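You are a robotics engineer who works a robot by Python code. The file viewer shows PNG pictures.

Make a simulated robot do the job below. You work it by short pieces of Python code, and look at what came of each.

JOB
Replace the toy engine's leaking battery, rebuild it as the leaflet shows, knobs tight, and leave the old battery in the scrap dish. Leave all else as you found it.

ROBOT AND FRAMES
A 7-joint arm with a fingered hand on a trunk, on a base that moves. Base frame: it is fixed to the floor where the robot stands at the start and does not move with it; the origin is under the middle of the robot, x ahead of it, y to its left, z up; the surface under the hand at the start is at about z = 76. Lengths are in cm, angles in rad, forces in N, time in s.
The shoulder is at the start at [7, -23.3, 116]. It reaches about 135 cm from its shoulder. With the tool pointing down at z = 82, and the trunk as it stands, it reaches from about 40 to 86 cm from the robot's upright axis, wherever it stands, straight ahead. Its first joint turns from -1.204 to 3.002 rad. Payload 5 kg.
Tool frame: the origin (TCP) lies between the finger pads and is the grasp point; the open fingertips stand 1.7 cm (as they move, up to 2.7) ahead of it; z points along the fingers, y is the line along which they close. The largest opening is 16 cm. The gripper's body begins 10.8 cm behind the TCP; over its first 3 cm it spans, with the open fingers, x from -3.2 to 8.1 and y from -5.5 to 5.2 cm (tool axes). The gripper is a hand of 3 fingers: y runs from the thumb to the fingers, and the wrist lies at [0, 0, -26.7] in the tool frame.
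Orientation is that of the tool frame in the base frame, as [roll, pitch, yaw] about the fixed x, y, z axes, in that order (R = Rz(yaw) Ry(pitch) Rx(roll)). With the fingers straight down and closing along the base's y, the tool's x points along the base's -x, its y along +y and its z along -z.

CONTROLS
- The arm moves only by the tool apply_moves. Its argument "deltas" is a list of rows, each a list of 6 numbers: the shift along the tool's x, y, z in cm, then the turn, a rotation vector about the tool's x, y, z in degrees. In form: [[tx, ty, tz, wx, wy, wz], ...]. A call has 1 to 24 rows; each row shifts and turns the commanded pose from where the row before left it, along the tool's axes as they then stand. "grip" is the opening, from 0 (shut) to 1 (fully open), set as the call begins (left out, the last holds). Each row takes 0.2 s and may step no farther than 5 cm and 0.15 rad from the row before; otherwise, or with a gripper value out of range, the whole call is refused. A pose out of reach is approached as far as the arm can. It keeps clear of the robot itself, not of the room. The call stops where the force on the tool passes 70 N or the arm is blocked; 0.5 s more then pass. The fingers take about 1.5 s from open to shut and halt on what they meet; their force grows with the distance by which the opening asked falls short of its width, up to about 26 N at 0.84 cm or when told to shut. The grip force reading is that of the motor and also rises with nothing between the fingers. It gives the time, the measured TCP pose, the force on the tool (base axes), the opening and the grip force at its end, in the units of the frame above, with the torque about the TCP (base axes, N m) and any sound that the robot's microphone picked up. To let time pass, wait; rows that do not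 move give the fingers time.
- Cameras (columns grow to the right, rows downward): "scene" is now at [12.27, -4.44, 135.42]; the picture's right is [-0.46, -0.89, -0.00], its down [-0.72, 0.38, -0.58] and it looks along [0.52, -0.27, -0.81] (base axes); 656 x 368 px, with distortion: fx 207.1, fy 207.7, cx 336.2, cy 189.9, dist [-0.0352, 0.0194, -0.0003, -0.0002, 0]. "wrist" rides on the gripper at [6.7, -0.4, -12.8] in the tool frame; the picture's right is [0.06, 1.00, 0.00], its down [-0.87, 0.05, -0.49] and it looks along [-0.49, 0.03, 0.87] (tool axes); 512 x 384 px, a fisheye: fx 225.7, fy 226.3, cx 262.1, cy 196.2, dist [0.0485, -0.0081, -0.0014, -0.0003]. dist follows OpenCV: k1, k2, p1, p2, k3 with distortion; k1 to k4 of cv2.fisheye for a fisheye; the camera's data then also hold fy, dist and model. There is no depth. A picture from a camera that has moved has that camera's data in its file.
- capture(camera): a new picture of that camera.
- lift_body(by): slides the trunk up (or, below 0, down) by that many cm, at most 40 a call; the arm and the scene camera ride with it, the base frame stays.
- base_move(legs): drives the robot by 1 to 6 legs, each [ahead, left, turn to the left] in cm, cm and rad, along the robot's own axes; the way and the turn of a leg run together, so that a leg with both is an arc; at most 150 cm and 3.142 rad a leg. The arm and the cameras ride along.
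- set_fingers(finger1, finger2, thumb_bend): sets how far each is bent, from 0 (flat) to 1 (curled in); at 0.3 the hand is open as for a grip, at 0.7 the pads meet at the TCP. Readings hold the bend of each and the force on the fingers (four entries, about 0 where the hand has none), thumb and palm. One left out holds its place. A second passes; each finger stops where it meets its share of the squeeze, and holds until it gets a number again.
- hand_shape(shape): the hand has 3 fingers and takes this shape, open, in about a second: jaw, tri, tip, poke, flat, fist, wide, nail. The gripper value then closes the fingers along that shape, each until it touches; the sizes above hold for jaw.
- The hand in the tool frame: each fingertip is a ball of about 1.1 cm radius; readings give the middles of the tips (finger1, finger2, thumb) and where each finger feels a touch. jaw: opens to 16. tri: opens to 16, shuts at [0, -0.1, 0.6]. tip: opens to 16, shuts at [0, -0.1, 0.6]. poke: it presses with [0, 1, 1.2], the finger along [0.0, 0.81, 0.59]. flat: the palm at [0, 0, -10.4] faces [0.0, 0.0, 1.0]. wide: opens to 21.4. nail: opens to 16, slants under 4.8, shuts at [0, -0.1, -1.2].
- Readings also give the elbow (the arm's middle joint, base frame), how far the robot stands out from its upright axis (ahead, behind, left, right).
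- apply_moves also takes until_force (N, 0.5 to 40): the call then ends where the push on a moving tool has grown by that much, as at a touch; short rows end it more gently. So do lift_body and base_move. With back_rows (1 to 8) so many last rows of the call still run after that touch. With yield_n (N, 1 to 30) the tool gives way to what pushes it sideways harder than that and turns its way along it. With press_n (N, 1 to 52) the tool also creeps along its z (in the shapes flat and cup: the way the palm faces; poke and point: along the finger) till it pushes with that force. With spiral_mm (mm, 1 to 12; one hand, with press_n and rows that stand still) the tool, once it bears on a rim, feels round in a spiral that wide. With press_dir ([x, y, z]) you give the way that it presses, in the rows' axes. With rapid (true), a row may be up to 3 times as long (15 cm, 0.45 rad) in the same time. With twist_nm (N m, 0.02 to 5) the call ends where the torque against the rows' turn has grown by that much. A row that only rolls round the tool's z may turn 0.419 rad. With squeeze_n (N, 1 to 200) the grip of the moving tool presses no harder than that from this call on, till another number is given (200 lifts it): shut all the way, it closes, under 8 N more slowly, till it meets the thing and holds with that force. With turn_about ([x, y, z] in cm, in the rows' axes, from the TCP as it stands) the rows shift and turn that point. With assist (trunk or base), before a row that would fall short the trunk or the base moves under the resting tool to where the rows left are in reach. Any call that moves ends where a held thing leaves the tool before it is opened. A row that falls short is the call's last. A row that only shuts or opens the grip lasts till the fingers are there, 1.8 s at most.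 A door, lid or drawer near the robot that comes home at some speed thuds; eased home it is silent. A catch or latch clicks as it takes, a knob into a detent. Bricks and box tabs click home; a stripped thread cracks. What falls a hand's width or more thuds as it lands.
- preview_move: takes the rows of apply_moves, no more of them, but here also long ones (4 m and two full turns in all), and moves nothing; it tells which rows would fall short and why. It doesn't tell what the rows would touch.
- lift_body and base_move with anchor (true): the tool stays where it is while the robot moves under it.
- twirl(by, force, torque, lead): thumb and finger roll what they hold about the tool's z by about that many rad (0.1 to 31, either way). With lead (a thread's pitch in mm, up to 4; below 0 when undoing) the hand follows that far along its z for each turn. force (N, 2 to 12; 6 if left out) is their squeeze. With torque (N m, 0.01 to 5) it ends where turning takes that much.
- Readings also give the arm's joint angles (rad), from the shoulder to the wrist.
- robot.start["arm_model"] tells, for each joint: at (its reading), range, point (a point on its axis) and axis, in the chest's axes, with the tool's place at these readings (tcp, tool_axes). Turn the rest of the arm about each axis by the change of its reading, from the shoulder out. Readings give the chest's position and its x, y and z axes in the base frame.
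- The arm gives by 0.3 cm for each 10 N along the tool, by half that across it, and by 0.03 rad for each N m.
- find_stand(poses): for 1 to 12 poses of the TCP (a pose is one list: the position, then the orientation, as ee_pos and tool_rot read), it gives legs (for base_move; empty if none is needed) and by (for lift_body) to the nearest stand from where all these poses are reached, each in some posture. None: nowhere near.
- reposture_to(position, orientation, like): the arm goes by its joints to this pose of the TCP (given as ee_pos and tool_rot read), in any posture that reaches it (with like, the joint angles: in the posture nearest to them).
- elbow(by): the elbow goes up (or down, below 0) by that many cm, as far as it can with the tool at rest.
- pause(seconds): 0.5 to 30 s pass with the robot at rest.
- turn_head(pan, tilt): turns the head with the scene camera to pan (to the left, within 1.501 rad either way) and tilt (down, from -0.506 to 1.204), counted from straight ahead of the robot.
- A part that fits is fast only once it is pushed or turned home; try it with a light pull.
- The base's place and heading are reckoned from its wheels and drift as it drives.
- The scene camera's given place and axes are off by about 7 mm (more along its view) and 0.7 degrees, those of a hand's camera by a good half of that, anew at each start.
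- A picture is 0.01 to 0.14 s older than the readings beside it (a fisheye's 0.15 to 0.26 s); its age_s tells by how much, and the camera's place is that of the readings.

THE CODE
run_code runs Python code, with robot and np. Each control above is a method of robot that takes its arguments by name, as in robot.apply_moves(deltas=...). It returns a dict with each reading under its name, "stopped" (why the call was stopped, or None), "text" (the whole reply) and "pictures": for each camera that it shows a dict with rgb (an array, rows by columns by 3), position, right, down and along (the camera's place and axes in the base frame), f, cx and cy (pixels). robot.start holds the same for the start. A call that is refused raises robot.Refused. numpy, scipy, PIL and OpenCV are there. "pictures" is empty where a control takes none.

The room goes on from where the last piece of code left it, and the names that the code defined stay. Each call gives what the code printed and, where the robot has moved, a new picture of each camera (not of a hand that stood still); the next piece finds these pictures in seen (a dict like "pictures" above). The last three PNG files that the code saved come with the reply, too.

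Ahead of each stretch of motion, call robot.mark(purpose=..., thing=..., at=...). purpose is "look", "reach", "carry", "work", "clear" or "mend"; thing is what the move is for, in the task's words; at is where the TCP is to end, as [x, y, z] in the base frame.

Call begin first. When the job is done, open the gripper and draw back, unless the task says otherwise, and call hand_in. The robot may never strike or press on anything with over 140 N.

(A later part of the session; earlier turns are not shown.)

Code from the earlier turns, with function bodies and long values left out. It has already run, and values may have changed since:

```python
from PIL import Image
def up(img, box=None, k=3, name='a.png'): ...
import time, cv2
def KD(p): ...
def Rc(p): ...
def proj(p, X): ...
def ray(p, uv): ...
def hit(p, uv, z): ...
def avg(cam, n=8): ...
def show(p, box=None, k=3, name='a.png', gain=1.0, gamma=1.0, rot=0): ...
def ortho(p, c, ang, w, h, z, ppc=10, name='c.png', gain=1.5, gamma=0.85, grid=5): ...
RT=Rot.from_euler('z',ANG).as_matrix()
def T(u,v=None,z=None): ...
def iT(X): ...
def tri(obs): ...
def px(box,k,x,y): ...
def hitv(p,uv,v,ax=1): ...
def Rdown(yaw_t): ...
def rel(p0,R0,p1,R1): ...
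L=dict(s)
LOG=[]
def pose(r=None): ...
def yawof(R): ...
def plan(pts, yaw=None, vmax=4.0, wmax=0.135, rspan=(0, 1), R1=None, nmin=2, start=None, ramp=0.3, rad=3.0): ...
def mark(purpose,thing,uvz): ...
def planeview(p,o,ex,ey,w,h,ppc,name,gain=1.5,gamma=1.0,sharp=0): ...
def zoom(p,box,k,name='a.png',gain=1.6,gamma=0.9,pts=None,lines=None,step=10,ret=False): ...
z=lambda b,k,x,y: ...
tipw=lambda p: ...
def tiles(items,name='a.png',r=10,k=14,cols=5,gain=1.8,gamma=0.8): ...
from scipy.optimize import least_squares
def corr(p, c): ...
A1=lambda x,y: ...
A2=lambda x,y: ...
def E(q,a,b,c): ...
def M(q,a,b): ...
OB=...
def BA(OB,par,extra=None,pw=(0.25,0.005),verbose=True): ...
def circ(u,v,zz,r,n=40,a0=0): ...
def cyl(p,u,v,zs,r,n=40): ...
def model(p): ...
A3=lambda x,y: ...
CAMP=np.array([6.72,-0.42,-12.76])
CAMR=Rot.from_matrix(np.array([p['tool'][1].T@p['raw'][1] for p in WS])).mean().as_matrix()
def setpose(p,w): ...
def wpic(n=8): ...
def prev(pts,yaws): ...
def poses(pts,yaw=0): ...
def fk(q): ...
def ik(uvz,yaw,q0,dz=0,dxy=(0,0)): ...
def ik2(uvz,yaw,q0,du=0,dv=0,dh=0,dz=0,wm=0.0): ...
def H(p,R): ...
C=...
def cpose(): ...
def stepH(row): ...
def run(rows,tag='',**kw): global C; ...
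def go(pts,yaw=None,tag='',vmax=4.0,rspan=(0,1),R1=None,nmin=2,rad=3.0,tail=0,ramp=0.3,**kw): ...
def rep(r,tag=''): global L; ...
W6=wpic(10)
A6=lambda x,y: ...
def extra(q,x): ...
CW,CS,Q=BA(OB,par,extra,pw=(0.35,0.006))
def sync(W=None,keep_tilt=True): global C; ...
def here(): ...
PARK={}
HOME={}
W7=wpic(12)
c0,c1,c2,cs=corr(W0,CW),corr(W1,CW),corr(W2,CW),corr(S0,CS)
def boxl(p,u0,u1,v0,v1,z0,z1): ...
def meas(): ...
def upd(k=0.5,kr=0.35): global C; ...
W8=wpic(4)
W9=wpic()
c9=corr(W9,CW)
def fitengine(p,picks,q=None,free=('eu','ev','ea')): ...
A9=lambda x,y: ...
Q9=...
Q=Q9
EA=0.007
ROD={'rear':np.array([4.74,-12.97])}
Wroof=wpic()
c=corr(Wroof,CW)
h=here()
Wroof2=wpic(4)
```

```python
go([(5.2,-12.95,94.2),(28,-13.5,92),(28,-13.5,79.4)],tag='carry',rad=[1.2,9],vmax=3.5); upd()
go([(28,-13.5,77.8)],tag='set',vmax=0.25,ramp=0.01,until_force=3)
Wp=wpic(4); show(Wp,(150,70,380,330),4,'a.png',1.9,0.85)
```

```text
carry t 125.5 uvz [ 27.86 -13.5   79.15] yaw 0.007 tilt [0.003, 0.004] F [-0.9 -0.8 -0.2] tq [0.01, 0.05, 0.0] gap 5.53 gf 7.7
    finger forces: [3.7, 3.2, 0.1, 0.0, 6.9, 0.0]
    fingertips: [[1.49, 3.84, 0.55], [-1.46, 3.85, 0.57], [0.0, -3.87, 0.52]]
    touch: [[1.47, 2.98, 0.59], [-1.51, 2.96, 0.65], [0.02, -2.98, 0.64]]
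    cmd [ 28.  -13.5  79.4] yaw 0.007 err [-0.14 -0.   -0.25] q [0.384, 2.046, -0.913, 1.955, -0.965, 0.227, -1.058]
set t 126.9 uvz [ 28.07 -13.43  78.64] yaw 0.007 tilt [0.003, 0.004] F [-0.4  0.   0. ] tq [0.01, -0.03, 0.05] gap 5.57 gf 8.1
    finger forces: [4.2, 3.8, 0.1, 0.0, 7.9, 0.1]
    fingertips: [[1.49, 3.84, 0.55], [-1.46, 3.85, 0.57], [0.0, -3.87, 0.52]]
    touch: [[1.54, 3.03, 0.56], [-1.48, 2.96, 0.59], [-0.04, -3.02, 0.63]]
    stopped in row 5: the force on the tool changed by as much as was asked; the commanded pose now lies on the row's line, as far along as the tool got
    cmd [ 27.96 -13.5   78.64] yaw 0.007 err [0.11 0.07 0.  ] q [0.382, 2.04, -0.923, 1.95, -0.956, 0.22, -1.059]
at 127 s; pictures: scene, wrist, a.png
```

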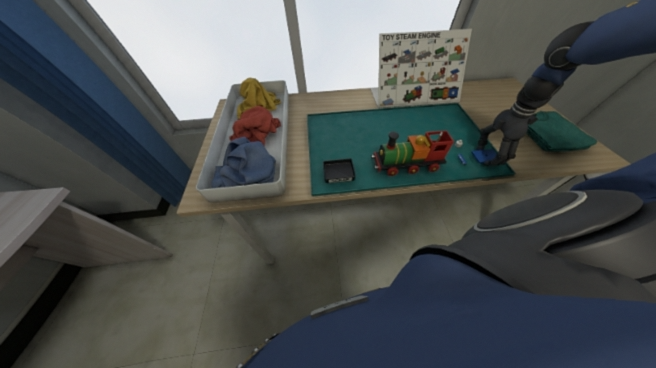

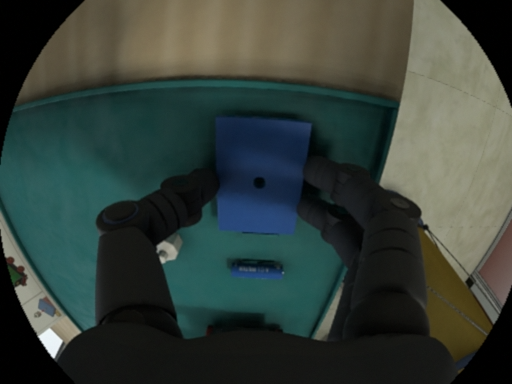

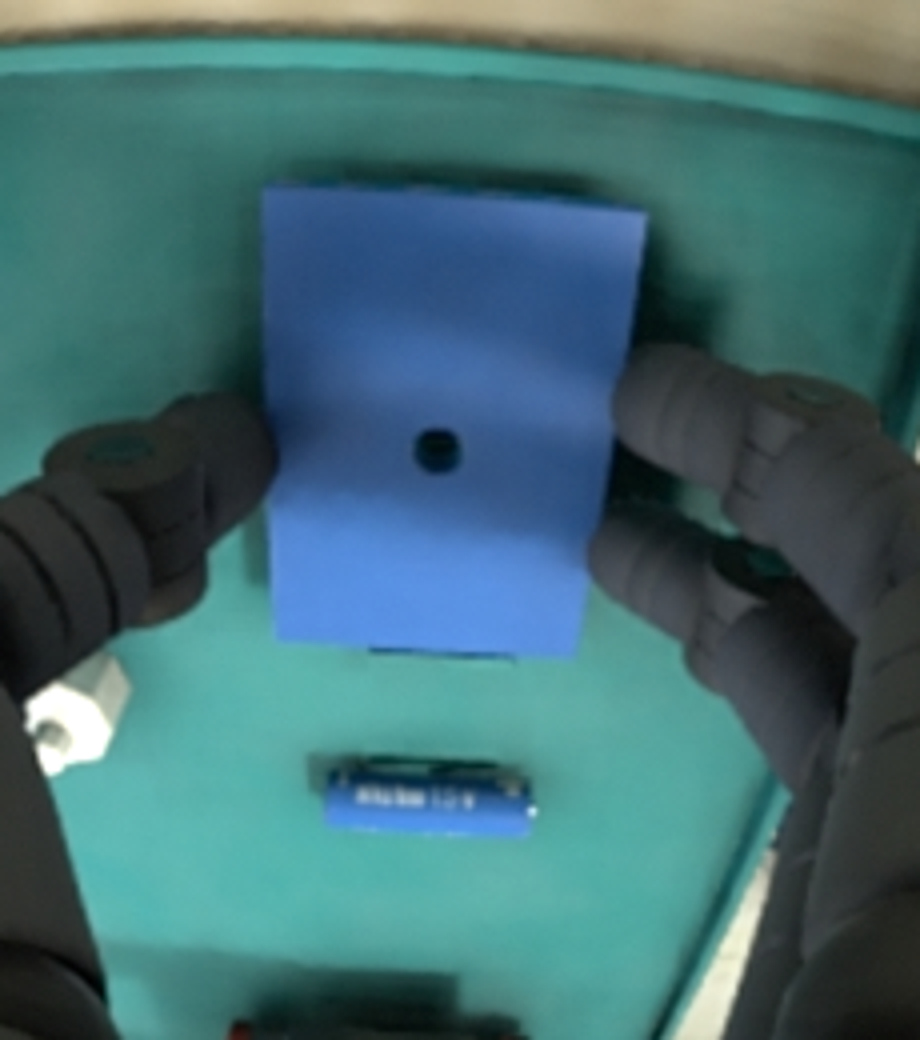

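```python
Wbat=wpic(10)
mark('clear','cab roof',(28,-13.5,82))
run([[0,0,0.12,0,0,0]],'seat')
run([[0]*6],'open',grip=0.46); upd(0.4)
PARK['roof']=C.copy(); Wroofpark=wpic(4)
mark('reach','cab',(4.85,-12.9,85))
h=here()
go([(h[0],h[1],94),(4.85,-12.9,96),(4.85,-12.9,94.5)],tag='over',rad=[9,1.2],grip=0.5); upd()
Wcab0=wpic(10)
show(Wroofpark,(150,70,380,330),3,'b.png',1.9,0.85)
zoom(Wcab0,(190,70,340,260),6,'a.png',1.9,0.8)
```

```text
seat t 127.6 uvz [ 28.03 -13.51  78.49] yaw 0.007 tilt [0.004, 0.005] F [ 1.4 -1.2  3.8] tq [-0.02, 0.01, 0.02] gap 5.57 gf 8.2
    finger forces: [4.3, 3.9, 0.1, 0.0, 7.8, 0.0]
    fingertips: [[1.49, 3.84, 0.55], [-1.46, 3.85, 0.57], [0.0, -3.87, 0.52]]
    touch: [[1.49, 3.04, 0.64], [-1.54, 2.97, 0.58], [0.05, -2.94, 0.5]]
    cmd [ 27.96 -13.5   78.52] yaw 0.007 err [ 0.07 -0.01 -0.03] q [0.382, 2.04, -0.923, 1.951, -0.955, 0.218, -1.058]
open t 129.1 uvz [ 28.02 -13.49  78.47] yaw 0.007 tilt [0.003, 0.004] F [ 0.2 -0.5 -0.1] tq [-0.03, 0.04, 0.0] gap 7.26 gf 0.1
    mean force: [-0.21, 0.07, 0.45]
    finger forces: [0.1, 0.0, 0.0, 0.0, 0.1, 0.0]
    fingertips: [[1.45, 4.67, 0.65], [-1.53, 4.69, 0.6], [-0.03, -4.76, 0.53]]
    cmd [ 27.96 -13.5   78.52] yaw 0.007 err [ 0.06  0.01 -0.05] q [0.38, 2.039, -0.923, 1.951, -0.956, 0.22, -1.059]
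over t 131.9 uvz [  4.76 -12.98  94.41] yaw 0.007 tilt [0.004, 0.004] F [ 0.5 -0.2 -0.6] tq [-0.06, 0.01, 0.0] gap 7.97 gf 0.1
    finger forces: [0.1, 0.1, 0.1, 0.1, 0.1, 0.1]
    fingertips: [[1.52, 4.98, 0.57], [-1.48, 5.03, 0.64], [0.01, -5.26, 0.54]]
    cmd [  4.85 -12.9   94.5 ] yaw 0.007 err [-0.09 -0.08 -0.09] q [0.157, 2.103, -0.243, 2.241, -1.185, 0.358, -0.579]
at 132 s; pictures: scene, wrist, b.png, a.png
```

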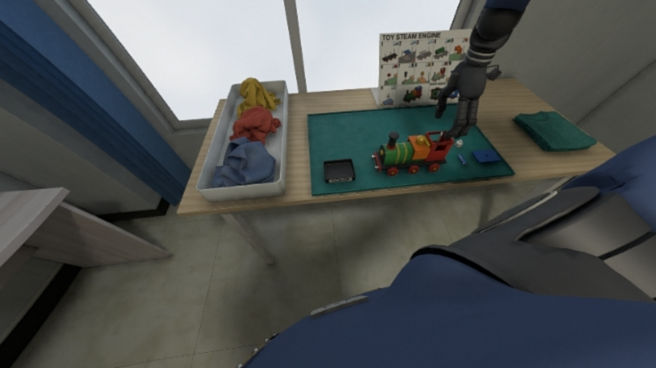

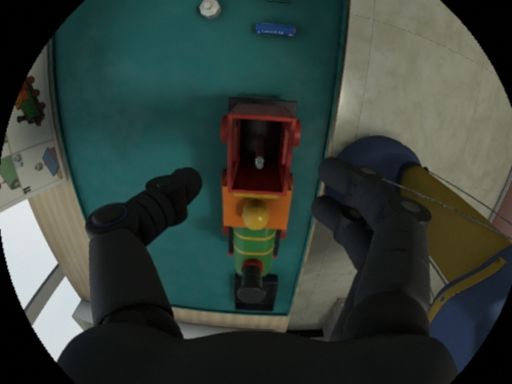

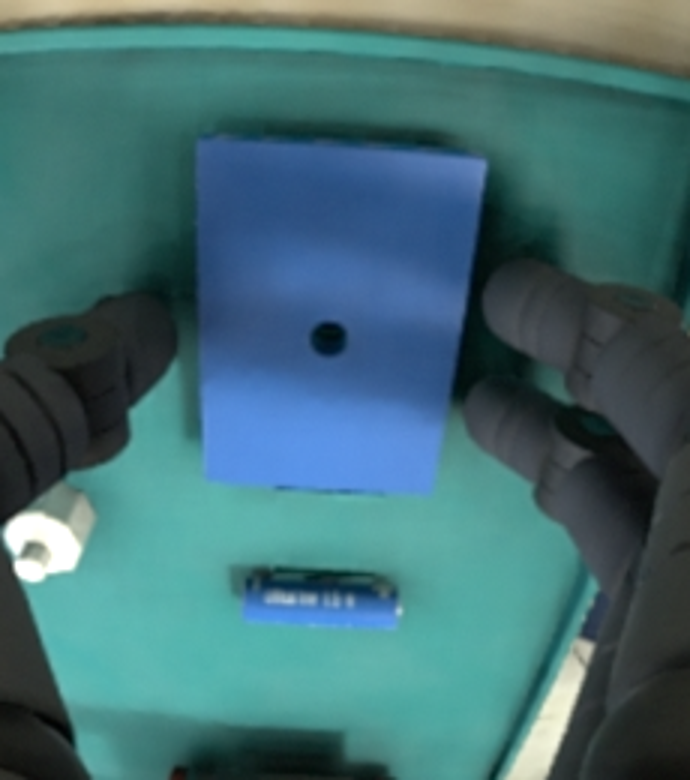

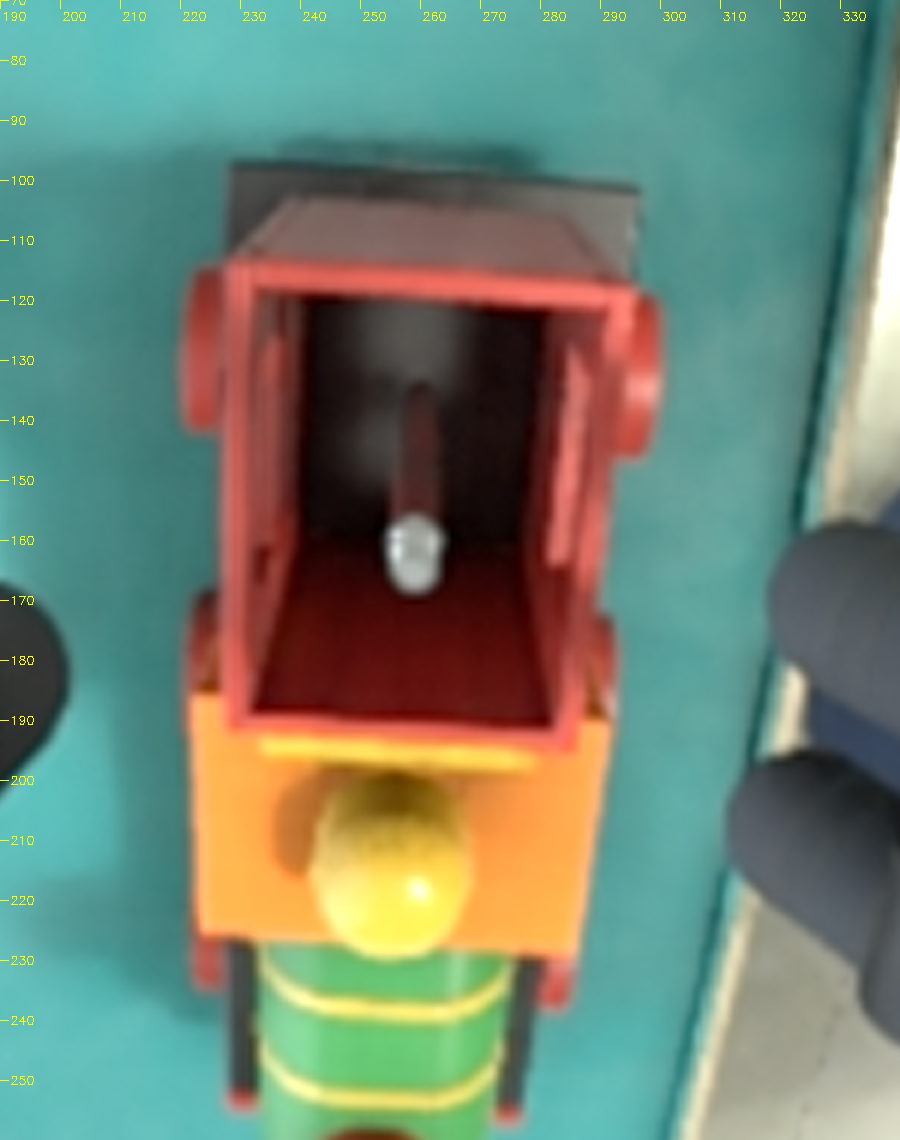

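```python
Ac=lambda x,y:z((190,70),6,x,y); c=corr(Wcab0,CW)
print('top',iT(hit(c,[Ac(226,259),Ac(637,287),Ac(227,726),Ac(577,750)],89.17)))
print('bottom rear',iT(hit(c,[Ac(290,198),Ac(565,213)],80.2)),'chassis',iT(hit(c,[Ac(229,160),Ac(641,188)],80.2)))
print('rod tip',iT(hit(c,Ac(414,568),91.0)),'rod base',iT(hit(c,Ac(421,398),80.2)))
for xy in [(275,450),(442,440),(420,515),(255,528)]: print(hitv(cs,z((375,135),14,*xy),-15.7))
for xy in [(310,477),(418,497),(517,643),(400,602)]: print(hitv(c0,z((440,30),9,*xy),-10.1))
```

```text
top [[  8.81 -10.02  89.17]
 [  8.86 -15.6   89.17]
 [  1.63 -10.15  89.17]
 [  1.64 -15.65  89.17]]
bottom rear [[  8.65  -9.95  80.2 ]
 [  8.76 -15.4   80.2 ]] chassis [[  9.35  -8.71  80.2 ]
 [  9.42 -16.85  80.2 ]]
rod tip [  5.2  -12.87  91.  ] rod base [  4.7  -12.84  80.2 ]
[  2.99 -15.7   87.82]
[  6.78 -15.7   87.67]
[  6.97 -15.7   85.12]
[  3.12 -15.7   85.18]
[  6.86 -10.1   85.1 ]
[  6.91 -10.1   87.64]
[  2.95 -10.1   87.65]
[  3.24 -10.1   84.99]
at 132 s; pictures: none, as the robot has not moved
```

```python
go([(4.93,-12.87,92),(4.93,-12.87,84.3)],yaw=EA,tag='down',vmax=2.2,rad=1,grip=0.45); upd()
run([[0]*6],'grip',grip=0.0,squeeze_n=12); upd(0.3)
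Wcab=wpic(); HOME['cab']=C.copy()
zoom(Wcab,(170,60,360,330),4,'a.png',1.9,0.8)
```

```text
down t 133.6 uvz [  4.94 -12.94  84.57] yaw 0.007 tilt [0.003, 0.002] F [ 0.7  0.2 -0.4] tq [-0.02, -0.01, 0.0] gap 7.24 gf 0.0
    finger forces: [0.0, 0.0, 0.0, 0.0, 0.1, 0.0]
    fingertips: [[1.5, 4.77, 0.63], [-1.52, 4.74, 0.69], [-0.01, -4.77, 0.5]]
    cmd [  4.93 -12.87  84.3 ] yaw 0.007 err [ 0.01 -0.07  0.27] q [0.058, 1.986, -0.293, 2.241, -1.138, 0.178, -0.578]
grip t 135.0 uvz [  4.86 -13.04  84.42] yaw 0.007 tilt [0.003, 0.002] F [-0.2 -0.6 -0.4] tq [0.03, 0.0, -0.01] gap 5.37 gf 11.7
    mean force: [-0.24, -0.02, -0.15]
    finger forces: [5.1, 5.1, 0.1, 0.0, 10.2, 0.1]
    fingertips: [[1.52, 3.75, 0.53], [-1.48, 3.81, 0.56], [-0.01, -3.85, 0.49]]
    touch: [[1.48, 3.07, 0.63], [-1.55, 3.02, 0.6], [-0.04, -2.78, 0.53]]
    cmd [  4.93 -12.9   84.43] yaw 0.007 err [-0.07 -0.14 -0.01] q [0.056, 1.984, -0.293, 2.239, -1.138, 0.178, -0.578]
at 135 s; pictures: scene, wrist, a.png
```

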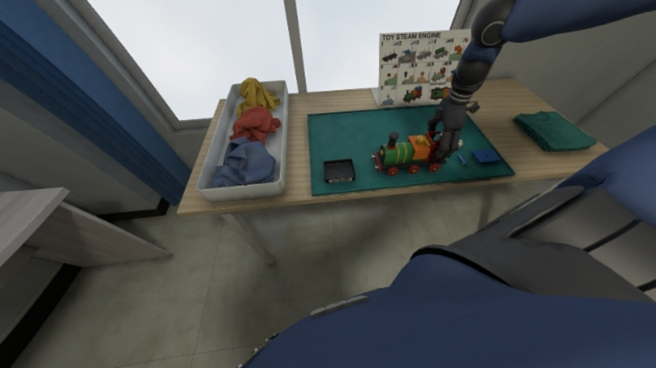

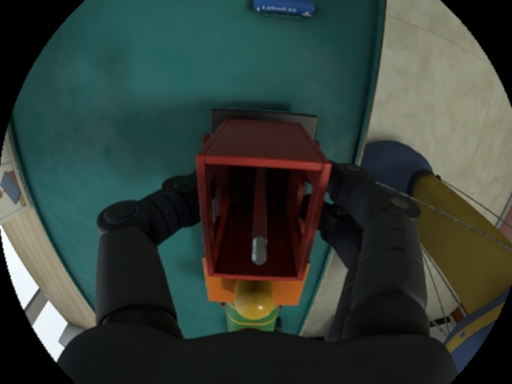

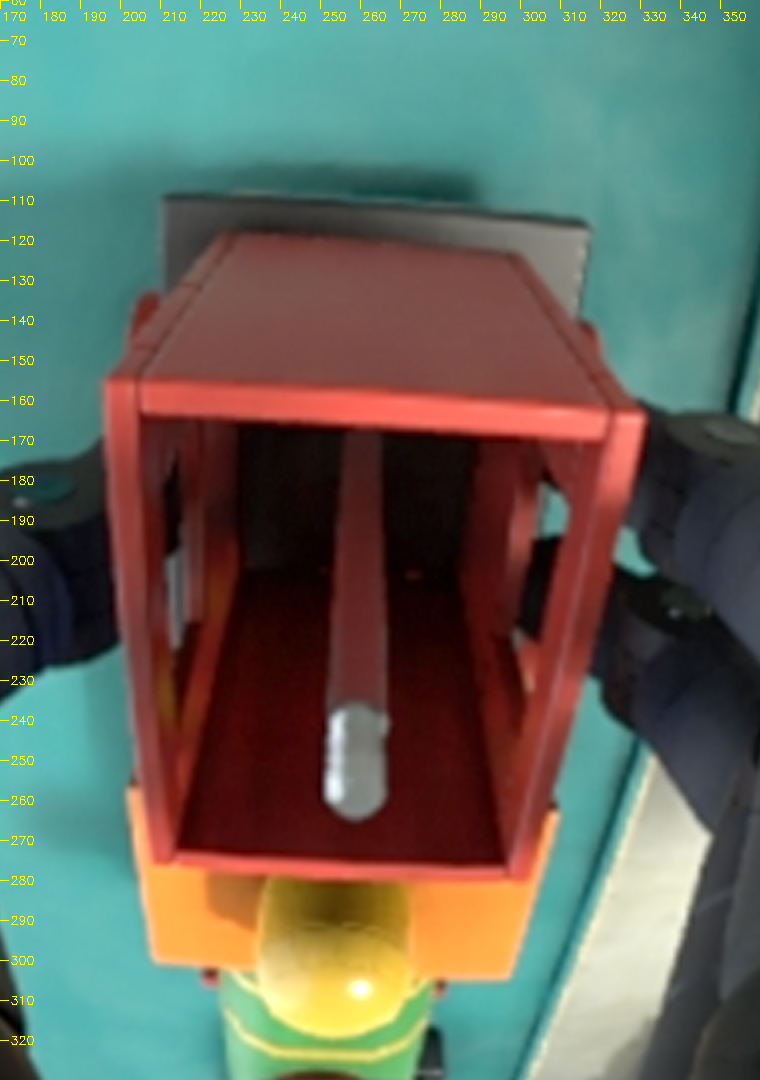

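```python
h=here()
mark('carry','cab to the mat',(12,2,81))
r=go([(h[0],h[1],86.5)],tag='lift',vmax=0.5,ramp=0.2,until_force=8)
Wcab2=wpic(4)
zoom(Wcab2,(170,60,360,330),3,'a.png',1.9,0.8)
if not r['stopped']:
    go([(h[0],h[1],98.5),(12,2,97),(12,2,82)],tag='carry',rad=[2.5,8],vmax=3.5,ramp=0.2); upd()
    go([(12,2,80.2)],tag='set',vmax=0.25,ramp=0.01,until_force=3)
    Wp=wpic(4); zoom(Wp,(170,60,360,330),3,'b.png',1.9,0.8)
```

```text
lift t 136.5 uvz [  5.01 -12.88  86.41] yaw 0.007 tilt [0.003, 0.002] F [-0.9 -0.7 -0.3] tq [-0.01, 0.03, -0.04] gap 5.38 gf 11.7
    finger forces: [5.4, 5.4, 0.1, 0.0, 10.8, 0.1]
    fingertips: [[1.52, 3.75, 0.53], [-1.48, 3.81, 0.56], [-0.01, -3.85, 0.49]]
    touch: [[1.48, 2.91, 0.62], [-1.52, 3.02, 0.61], [-0.01, -2.84, 0.52]]
    cmd [  4.91 -12.95  86.5 ] yaw 0.007 err [ 0.1   0.07 -0.09] q [0.086, 2.009, -0.295, 2.243, -1.147, 0.211, -0.579]
carry t 139.9 uvz [11.98  1.94 81.92] yaw 0.007 tilt [-0.003, 0.002] F [ 0.8 -0.4 -0.4] tq [0.0, 0.0, -0.04] gap 5.37 gf 12.4
    finger forces: [5.4, 5.4, 0.0, 0.0, 10.6, 0.0]
    fingertips: [[1.52, 3.75, 0.53], [-1.48, 3.81, 0.56], [-0.02, -3.73, 0.53]]
    touch: [[1.45, 2.95, 0.53], [-1.53, 3.01, 0.6], [0.06, -2.84, 0.48]]
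    cmd [12.  2. 82.] yaw 0.007 err [-0.02 -0.06 -0.08] q [-0.318, 2.021, -0.093, 1.843, -1.033, 0.293, -0.806]
set t 142.1 uvz [12.07  2.07 80.42] yaw 0.007 tilt [-0.003, 0.0] F [0.1 0.4 0.9] tq [-0.03, 0.03, 0.0] gap 5.38 gf 12.2
    finger forces: [5.7, 5.6, 0.0, 0.0, 11.7, 0.0]
    fingertips: [[1.52, 3.75, 0.53], [-1.48, 3.81, 0.56], [0.03, -3.84, 0.41]]
    touch: [[1.51, 2.95, 0.59], [-1.52, 3.0, 0.57], [-0.08, -2.78, 0.49]]
    stopped in row 8: the force on the tool changed by as much as was asked; the commanded pose now lies on the row's line, as far along as the tool got
    cmd [12.    2.   80.42] yaw 0.007 err [ 0.07  0.08 -0.  ] q [-0.349, 2.014, -0.084, 1.833, -1.019, 0.281, -0.81]
at 142 s; pictures: scene, wrist, a.png, b.png
```

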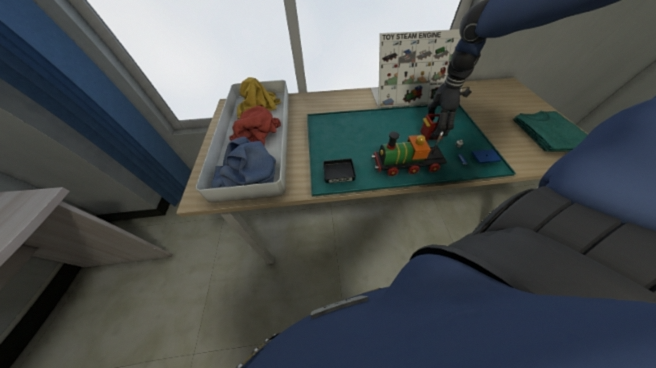

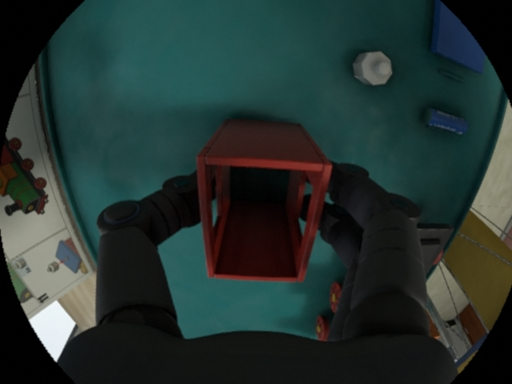

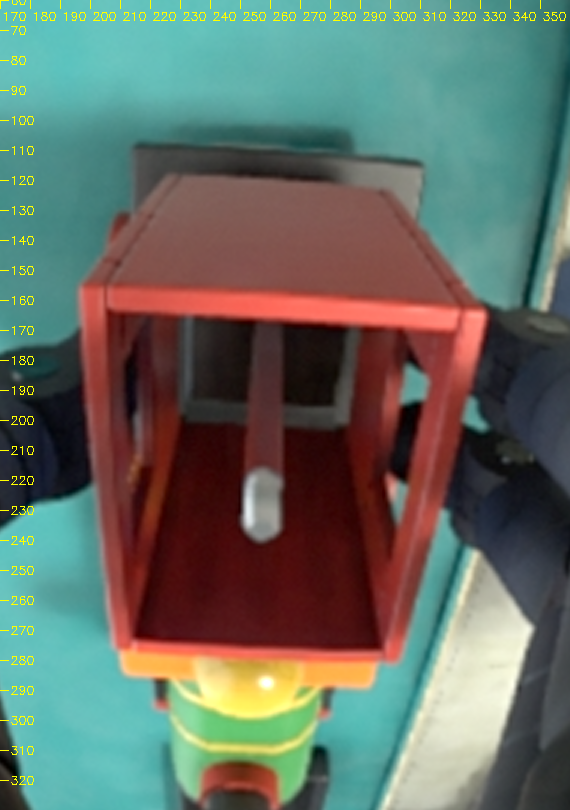

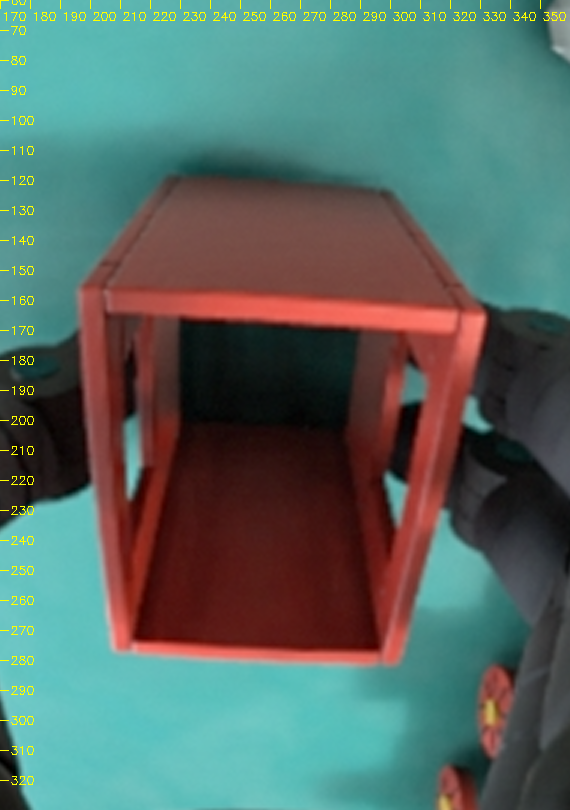

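```python
Wp=wpic(8); c=corr(Wp,CW)
a=zoom(Wp,(190,100,340,215),6,ret=True,gain=2,gamma=0.8); b=zoom(Wcab,(190,100,340,215),6,ret=True,gain=2,gamma=0.8)
Image.fromarray(np.vstack([a,b])).save('a.png')
for zz in (76.2,76.65): print(iT(hit(c,[(225.5,118.3),(299.5,123.3)],zz)))
print(iT(hit(c,[(196,154.5),(331,162.7)],85.3)))
```

```text
[[15.88  5.04 76.2 ]
 [15.92 -0.69 76.2 ]]
[[15.97  4.97 76.65]
 [16.01 -0.61 76.65]]
[[16.14  4.84 85.3 ]
 [16.2  -0.58 85.3 ]]
at 142 s; pictures: a.png
```

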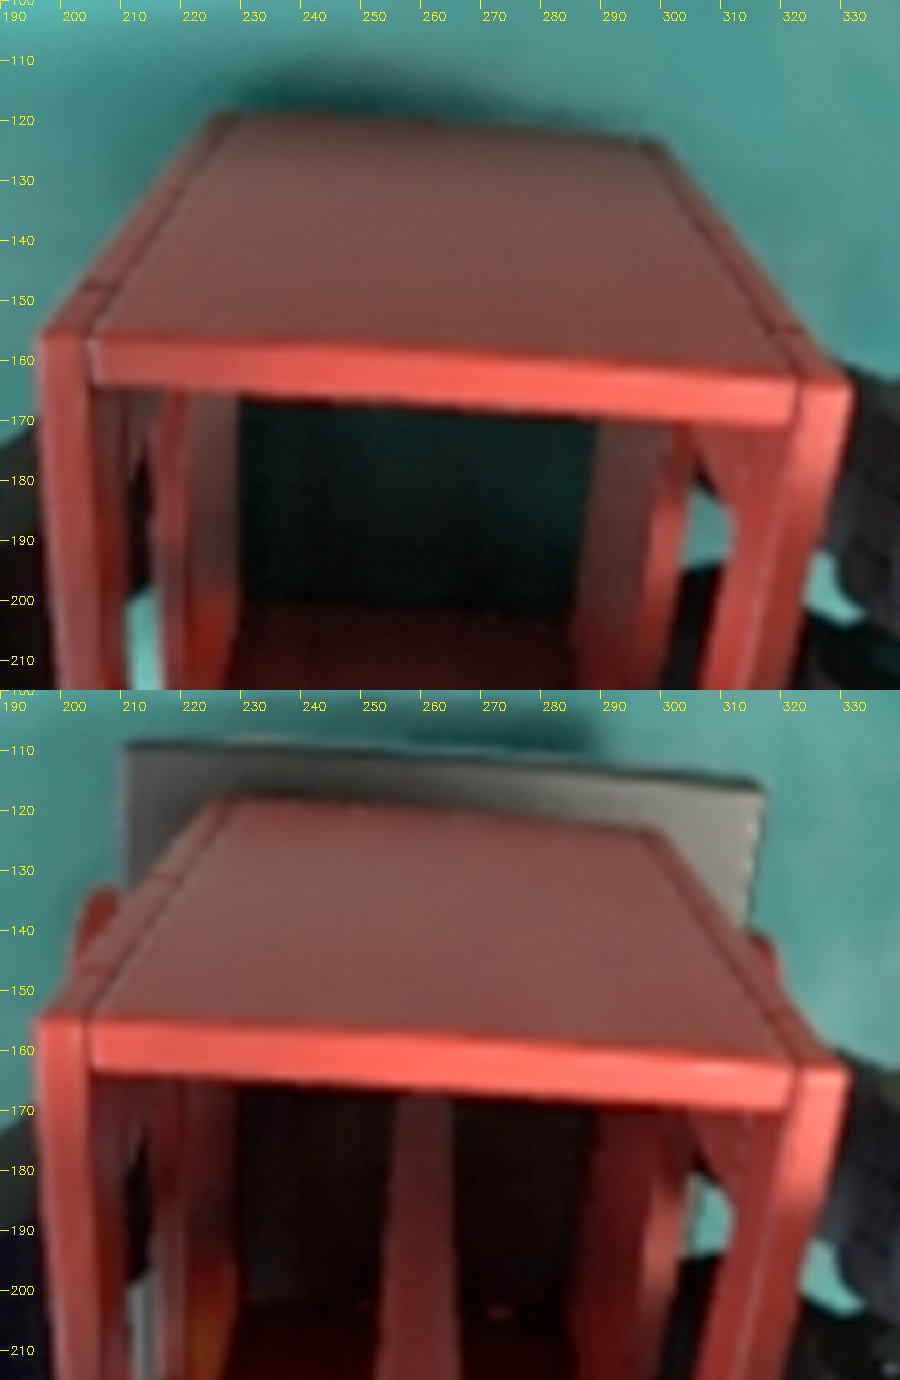

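```python
def toolcam(p):
    q=dict(p); q['position']=CAMP.copy(); q['right'],q['down'],q['along']=CAMR[:,0],CAMR[:,1],CAMR[:,2]; return corr(q,CW)
TC=toolcam(W6)
def hitax(c,uv,ax,val):
    d=ray(c,uv); t=(val-c['position'][ax])/d[:,ax]; r=c['position']+d*t[:,None]; return r[0] if len(r)==1 else r
def sideview(p,xp,name=None,ppc=30):
    y=np.arange(-12*ppc,12*ppc)/ppc; zz=np.arange(-11*ppc,3*ppc)/ppc
    X=np.stack(np.broadcast_arrays(xp,y[None,:],zz[:,None]),-1)
    m=proj(TC,X).astype(np.float32); img=cv2.remap(np.asarray(p['rgb'],np.float32),m[...,0],m[...,1],cv2.INTER_CUBIC)
    img=(np.clip(img*2.5/255,0,1)**0.7*255).astype(np.uint8).copy()
    for g in range(-12,12): cv2.line(img,((g+12)*ppc,0),((g+12)*ppc,img.shape[0]),(255,255,0) if g%5==0 else (150,150,150),1)
    for g in range(-11,3): cv2.line(img,(0,(g+11)*ppc),(img.shape[1],(g+11)*ppc),(255,255,0) if g%5==0 else (150,150,150),1)
    return img
Image.fromarray(np.vstack([np.hstack([sideview(p,1.25),sideview(p,2.75)]) for p in (W8,W7)])).save('a.png')
Sx=avg('scene',10); csx=corr(Sx,CS)
tp,tR=pose()
zoom(Sx,(405,70,480,150),12,'b.png',2.2,0.75,pts=proj(csx,np.array([tp+tR@np.array(x) for x in L['fingertips']])))
```

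```text
at 142 s; pictures: a.png, b.png
```

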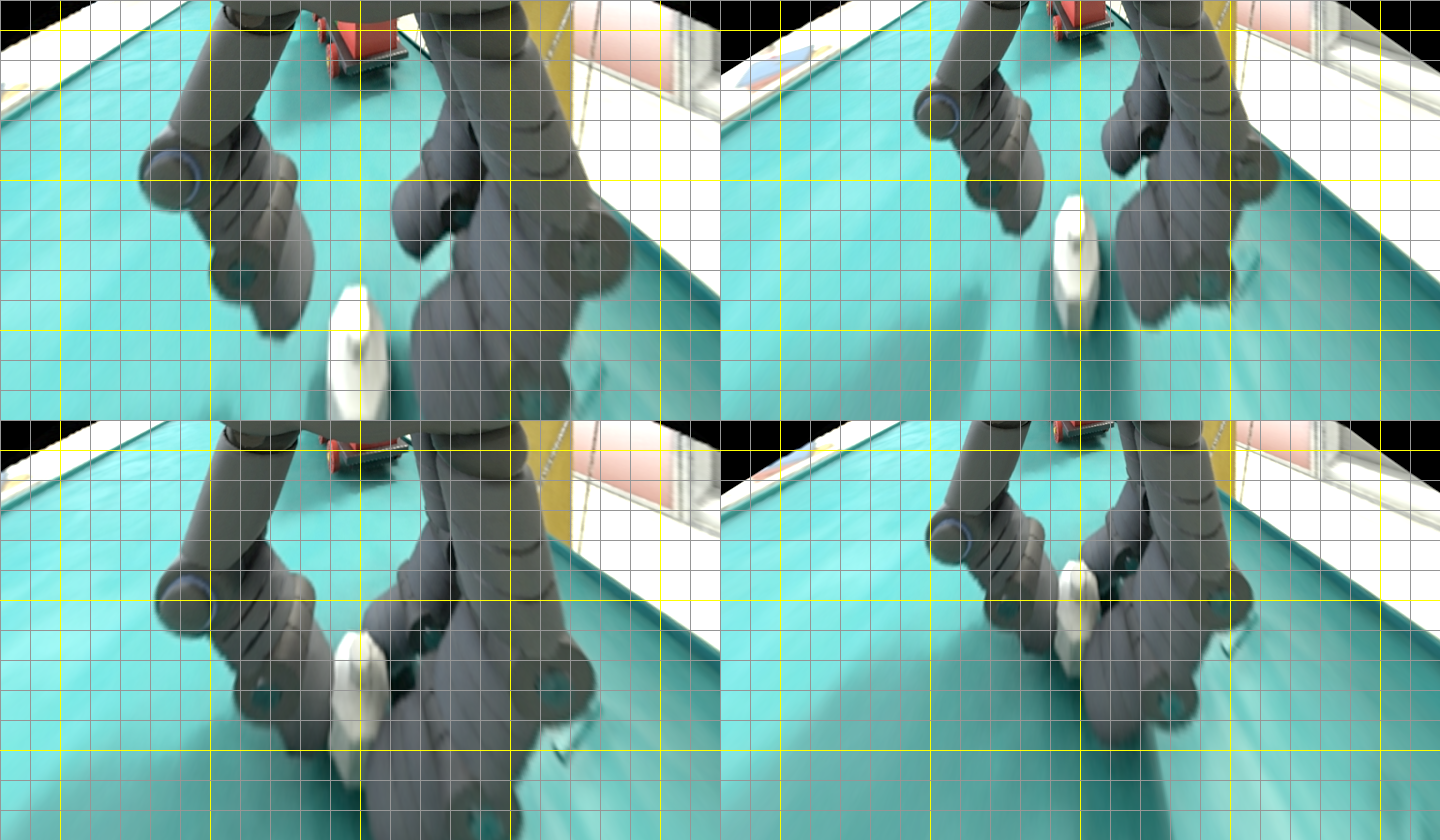

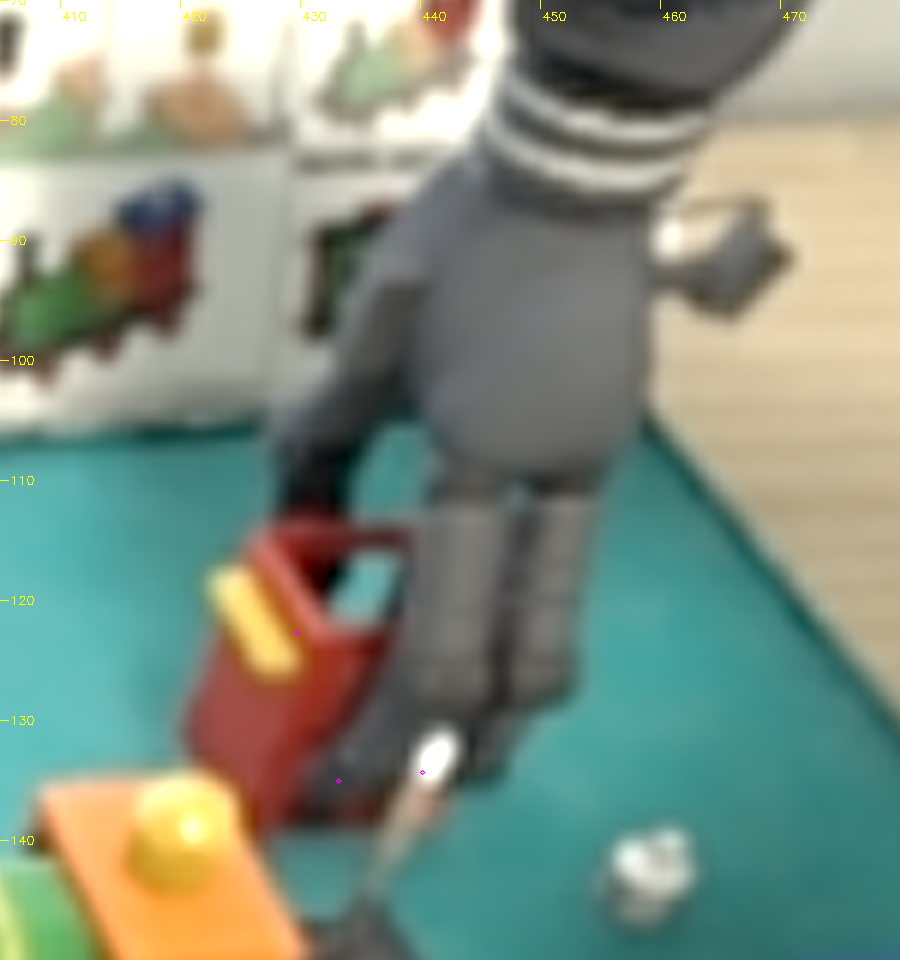

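```python
mark('clear','cab',(12,2,90))
run([[0]*6],'open',grip=0.44); upd(0.4); PARK['cab']=C.copy(); Wcabpark=wpic(4)
h=here()
mark('reach','dome knob',(-1.65,-12.9,89.2))
go([(h[0],h[1],96),(-1.65,-12.92,96),(-1.65,-12.92,93.5)],yaw=-0.95,tag='over',rad=[6,2.3],rspan=(0.3,0.97),ramp=0.2); upd()
Wd0=wpic(10); c=corr(Wd0,CW)
zoom(Wd0,(130,40,400,300),4.5,'a.png',1.8,0.8,lines=cyl(c,-1.65,-12.92,[87.2,88.9],1.4)+cyl(c,4.93,-12.9,[80.4,91],0.35))
```

```text
open t 143.7 uvz [12.04  2.05 80.42] yaw 0.007 tilt [-0.003, 0.002] F [0.1 0.  0.6] tq [0.01, -0.02, -0.02] gap 7.0 gf 0.1
    mean force: [0.01, 0.01, 0.16]
    finger forces: [0.0, 0.0, 0.0, 0.0, 0.0, 0.0]
    fingertips: [[1.53, 4.48, 0.55], [-1.48, 4.54, 0.58], [0.01, -4.68, 0.45]]
    cmd [12.    2.   80.42] yaw 0.007 err [ 0.04  0.05 -0.  ] q [-0.347, 2.014, -0.086, 1.834, -1.018, 0.279, -0.808]
over t 146.8 uvz [ -1.5  -12.9   93.73] yaw -0.952 tilt [0.0, -0.001] F [-0.3  0.3 -1. ] tq [-0.02, -0.01, 0.02] gap 7.01 gf 0.1
    finger forces: [0.0, 0.1, 0.0, 0.0, 0.0, 0.0]
    fingertips: [[1.53, 4.48, 0.55], [-1.48, 4.54, 0.58], [0.01, -4.68, 0.45]]
    cmd [ -1.65 -12.92  93.5 ] yaw -0.950 err [0.15 0.02 0.23] q [-0.014, 2.08, -0.028, 2.286, -1.194, 0.344, 0.524]
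at 147 s; pictures: scene, wrist, a.png
```

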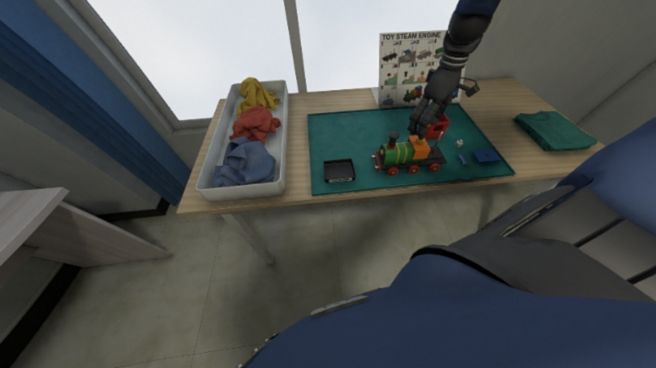

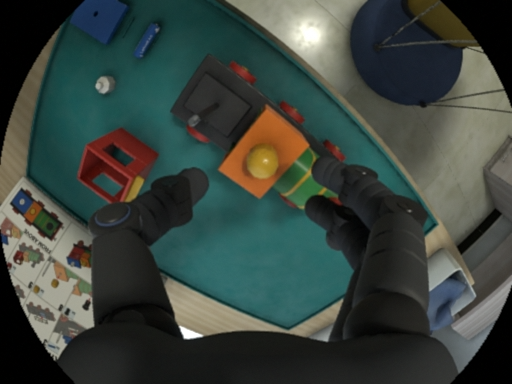

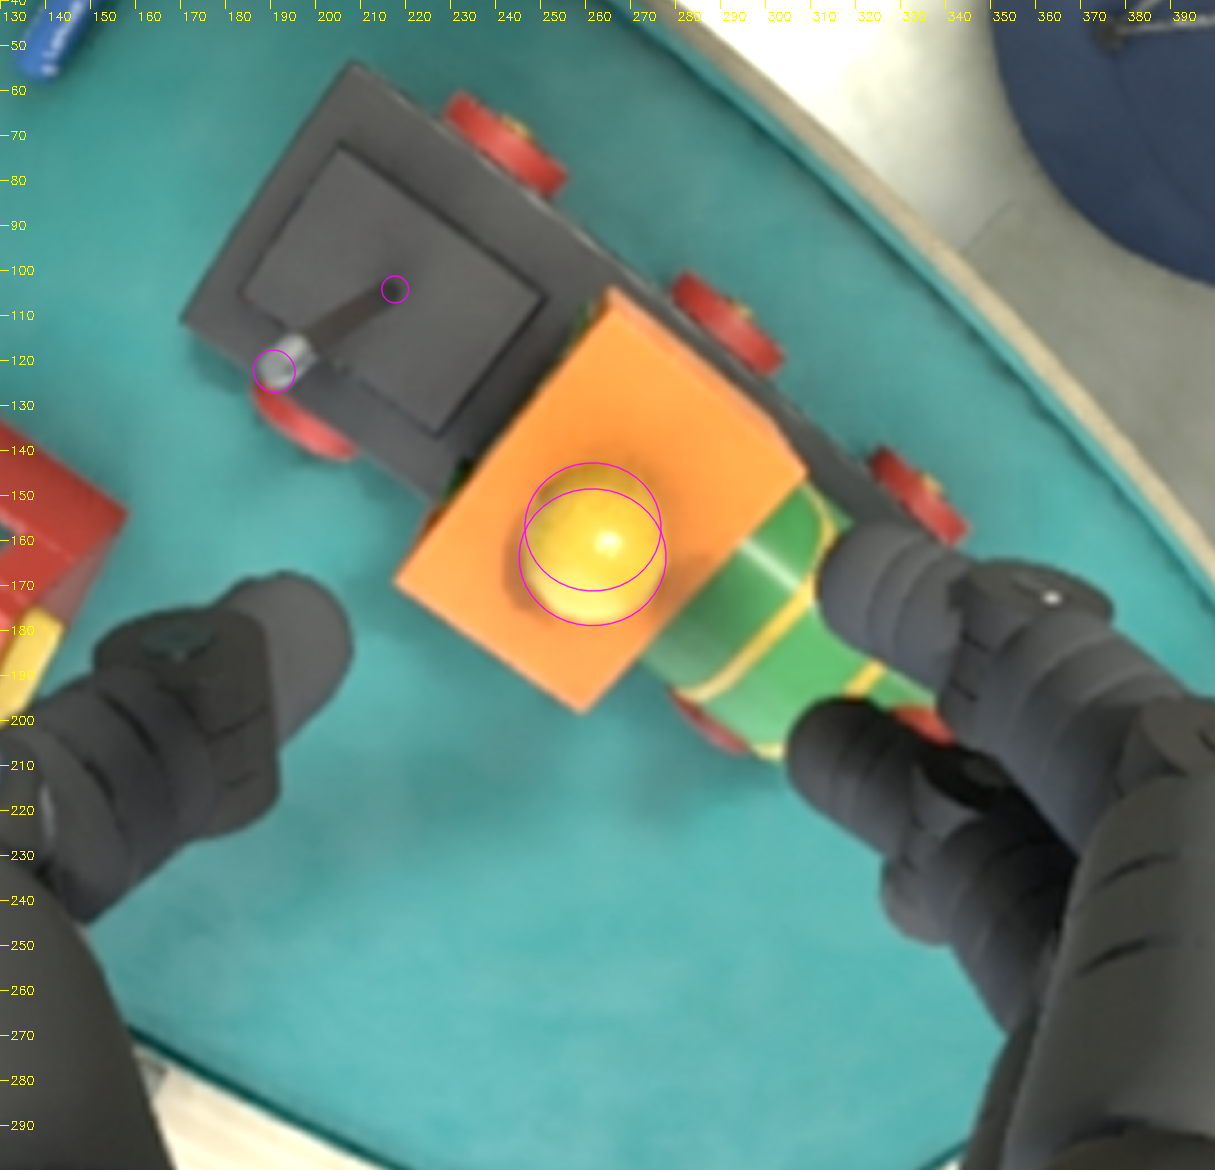

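```python
ROD['rear']=np.array([4.92,-12.89]); ROD['mid']=np.array([-1.65,-12.92])
go([(-1.65,-12.92,92),(-1.65,-12.92,89.25)],yaw=-0.95,tag='down',vmax=1.0,rad=1,grip=0.245); upd()
Wd1=wpic(4)
mark('work','dome knob: unscrew',(-1.65,-12.9,89.8))
r=rep(robot.twirl(by=-1.85,force=6,lead=-1.5),'twirl')
Wd2=wpic(4)
ims=[zoom(p,(190,110,340,260),4.5,ret=True,gain=1.7,lines=cyl(corr(p,CW),-1.65,-12.92,[87.2,88.9],1.4)) for p in (Wd1,Wd2)]
Image.fromarray(np.hstack(ims)).save('a.png')
```

```text
down t 148.4 uvz [ -1.61 -12.81  89.43] yaw -0.952 tilt [0.0, -0.001] F [-0.4 -0.3  0.1] tq [0.02, 0.0, 0.0] gap 3.98 gf 0.1
    finger forces: [0.0, 0.0, 0.0, 0.0, 0.0, 0.0]
    fingertips: [[1.59, 3.0, 0.57], [-1.53, 3.07, 0.59], [-0.05, -3.08, 0.49]]
    cmd [ -1.65 -12.92  89.25] yaw -0.950 err [0.04 0.11 0.18] q [-0.082, 2.04, -0.037, 2.29, -1.164, 0.264, 0.529]
twirl t 159.4 uvz [ -1.84 -12.96  89.51] yaw 0.902 tilt [0.001, -0.006] F [-0.4  0.7 -0.8] tq [-0.04, 0.02, -0.01] gap 2.72 gf 0.0
    mean force: [0.28, -0.64, 0.3]
    finger forces: [0.1, 0.1, 0.0, 0.1, 0.0, 0.1]
    fingertips: [[1.45, 2.36, 0.56], [-1.46, 2.39, 0.58], [-0.02, -2.55, 0.5]]
    fingers rolled: -1.85
    strokes: 2
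at 159 s; pictures: scene, wrist, a.png
```

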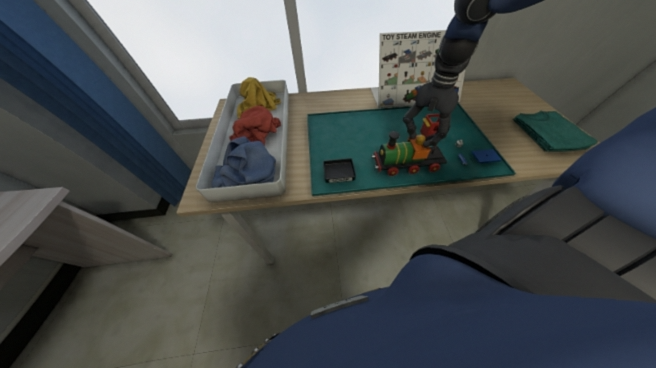

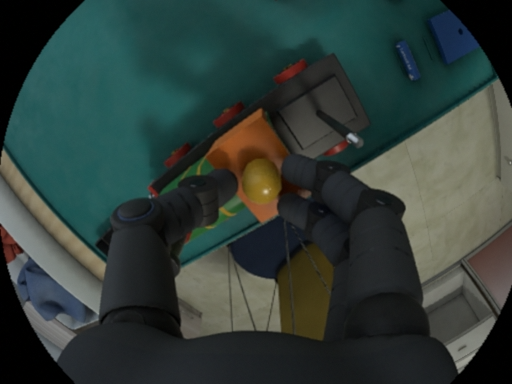

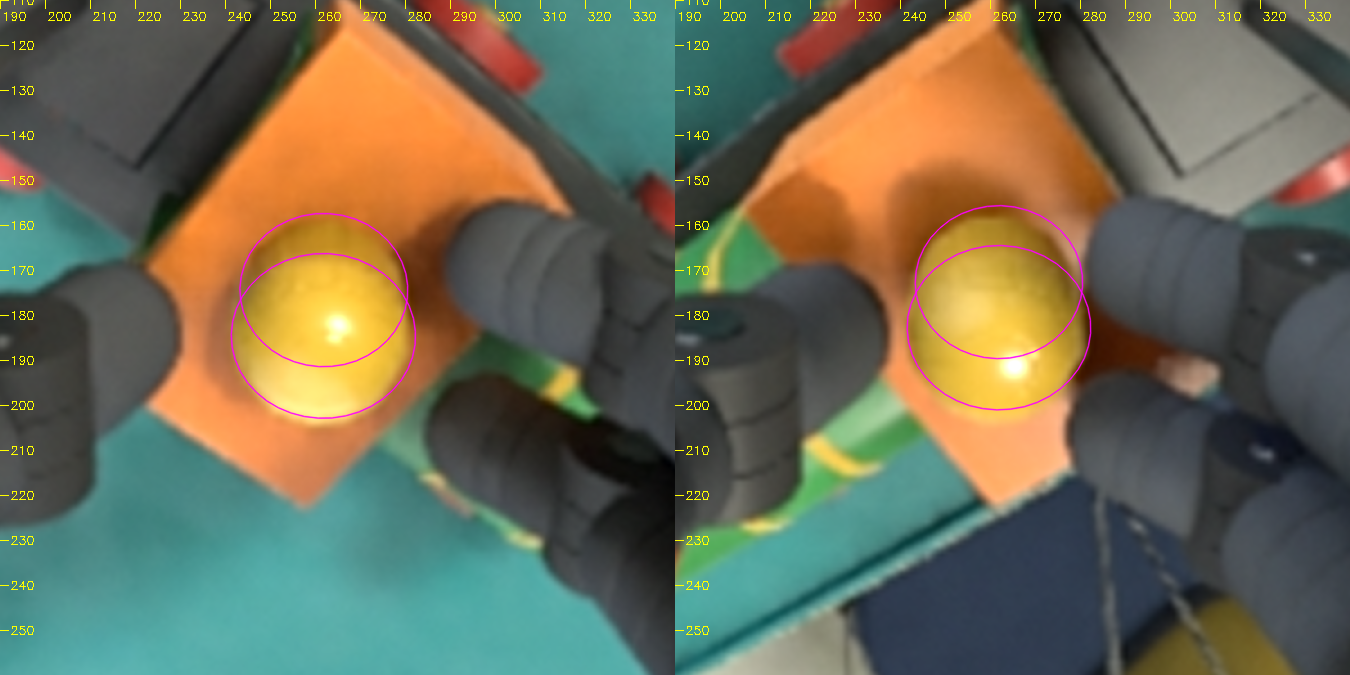

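```python
def rollto(yaw,tag='back',**kw):
    d=yawof(pose()[1])-yaw; d=(d+np.pi)%(2*np.pi)-np.pi if abs(d)>5.9 else d
    w=np.array([0.5]+[1]*max(1,int(np.ceil(abs(d)/0.40))-1)+[0.5]); w=w/w.sum()
    r=robot.apply_moves(deltas=[[0,0,0,0,0,float(np.degrees(d*x))] for x in w],**kw)
    global L; L=r
    if r['stopped']: rep(r,tag)
    return r
def brief(r,tag=''):
    global L; L=r; LOG.append((tag,{k:v for k,v in r.items() if k!='pictures'}))
    p,R=pose(r); print(tag,'t',r['t'],iT(p),'yaw %.2f'%yawof(R),'tilt',np.round(RT.T@R[:,2],3)[:2].tolist(),'gap',r['finger_gap'],'gf',r['grip_force'],'rolled',r.get('fingers rolled'),r.get('strokes'),r['stopped'],r.get('sound',''))
tot=1.85; pics=[]
for i in range(5):
    if rollto(-0.95)['stopped']: break
    r=robot.twirl(by=-1.85,force=6,lead=-1.5); brief(r,'tw'); tot+=1.85
    pics.append(wpic(2))
    if r['stopped']: break
print(tot)
ims=[zoom(p,(190,110,340,260),3,ret=True,gain=1.7,lines=cyl(corr(p,CW),-1.65,-12.92,[87.2,88.9],1.3)) for p in [Wd2]+pics]
while len(ims)<6: ims.append(ims[0]*0)
Image.fromarray(np.vstack([np.hstack(ims[:3]),np.hstack(ims[3:6])])).save('a.png')
```

```text
tw t 171.2 [ -1.7  -13.1   89.39] yaw 0.90 tilt [0.002, -0.01] gap 2.65 gf 0.0 rolled -1.85 2 None 
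tw t 183.0 [ -1.61 -12.91  89.41] yaw 0.91 tilt [0.003, -0.007] gap 2.6 gf 0.0 rolled -1.85 2 None 
tw t 194.8 [ -1.58 -12.99  89.23] yaw 0.90 tilt [0.002, -0.012] gap 2.86 gf 0.0 rolled -1.85 2 None 
tw t 206.8 [ -1.5  -12.92  89.4 ] yaw 0.91 tilt [-0.002, -0.011] gap 2.81 gf 0.1 rolled -1.85 2 None 
tw t 218.4 [ -1.66 -12.82  89.35] yaw 0.90 tilt [0.004, -0.012] gap 2.38 gf 0.1 rolled -1.85 2 None 
11.1
at 218 s; pictures: scene, wrist, a.png
```

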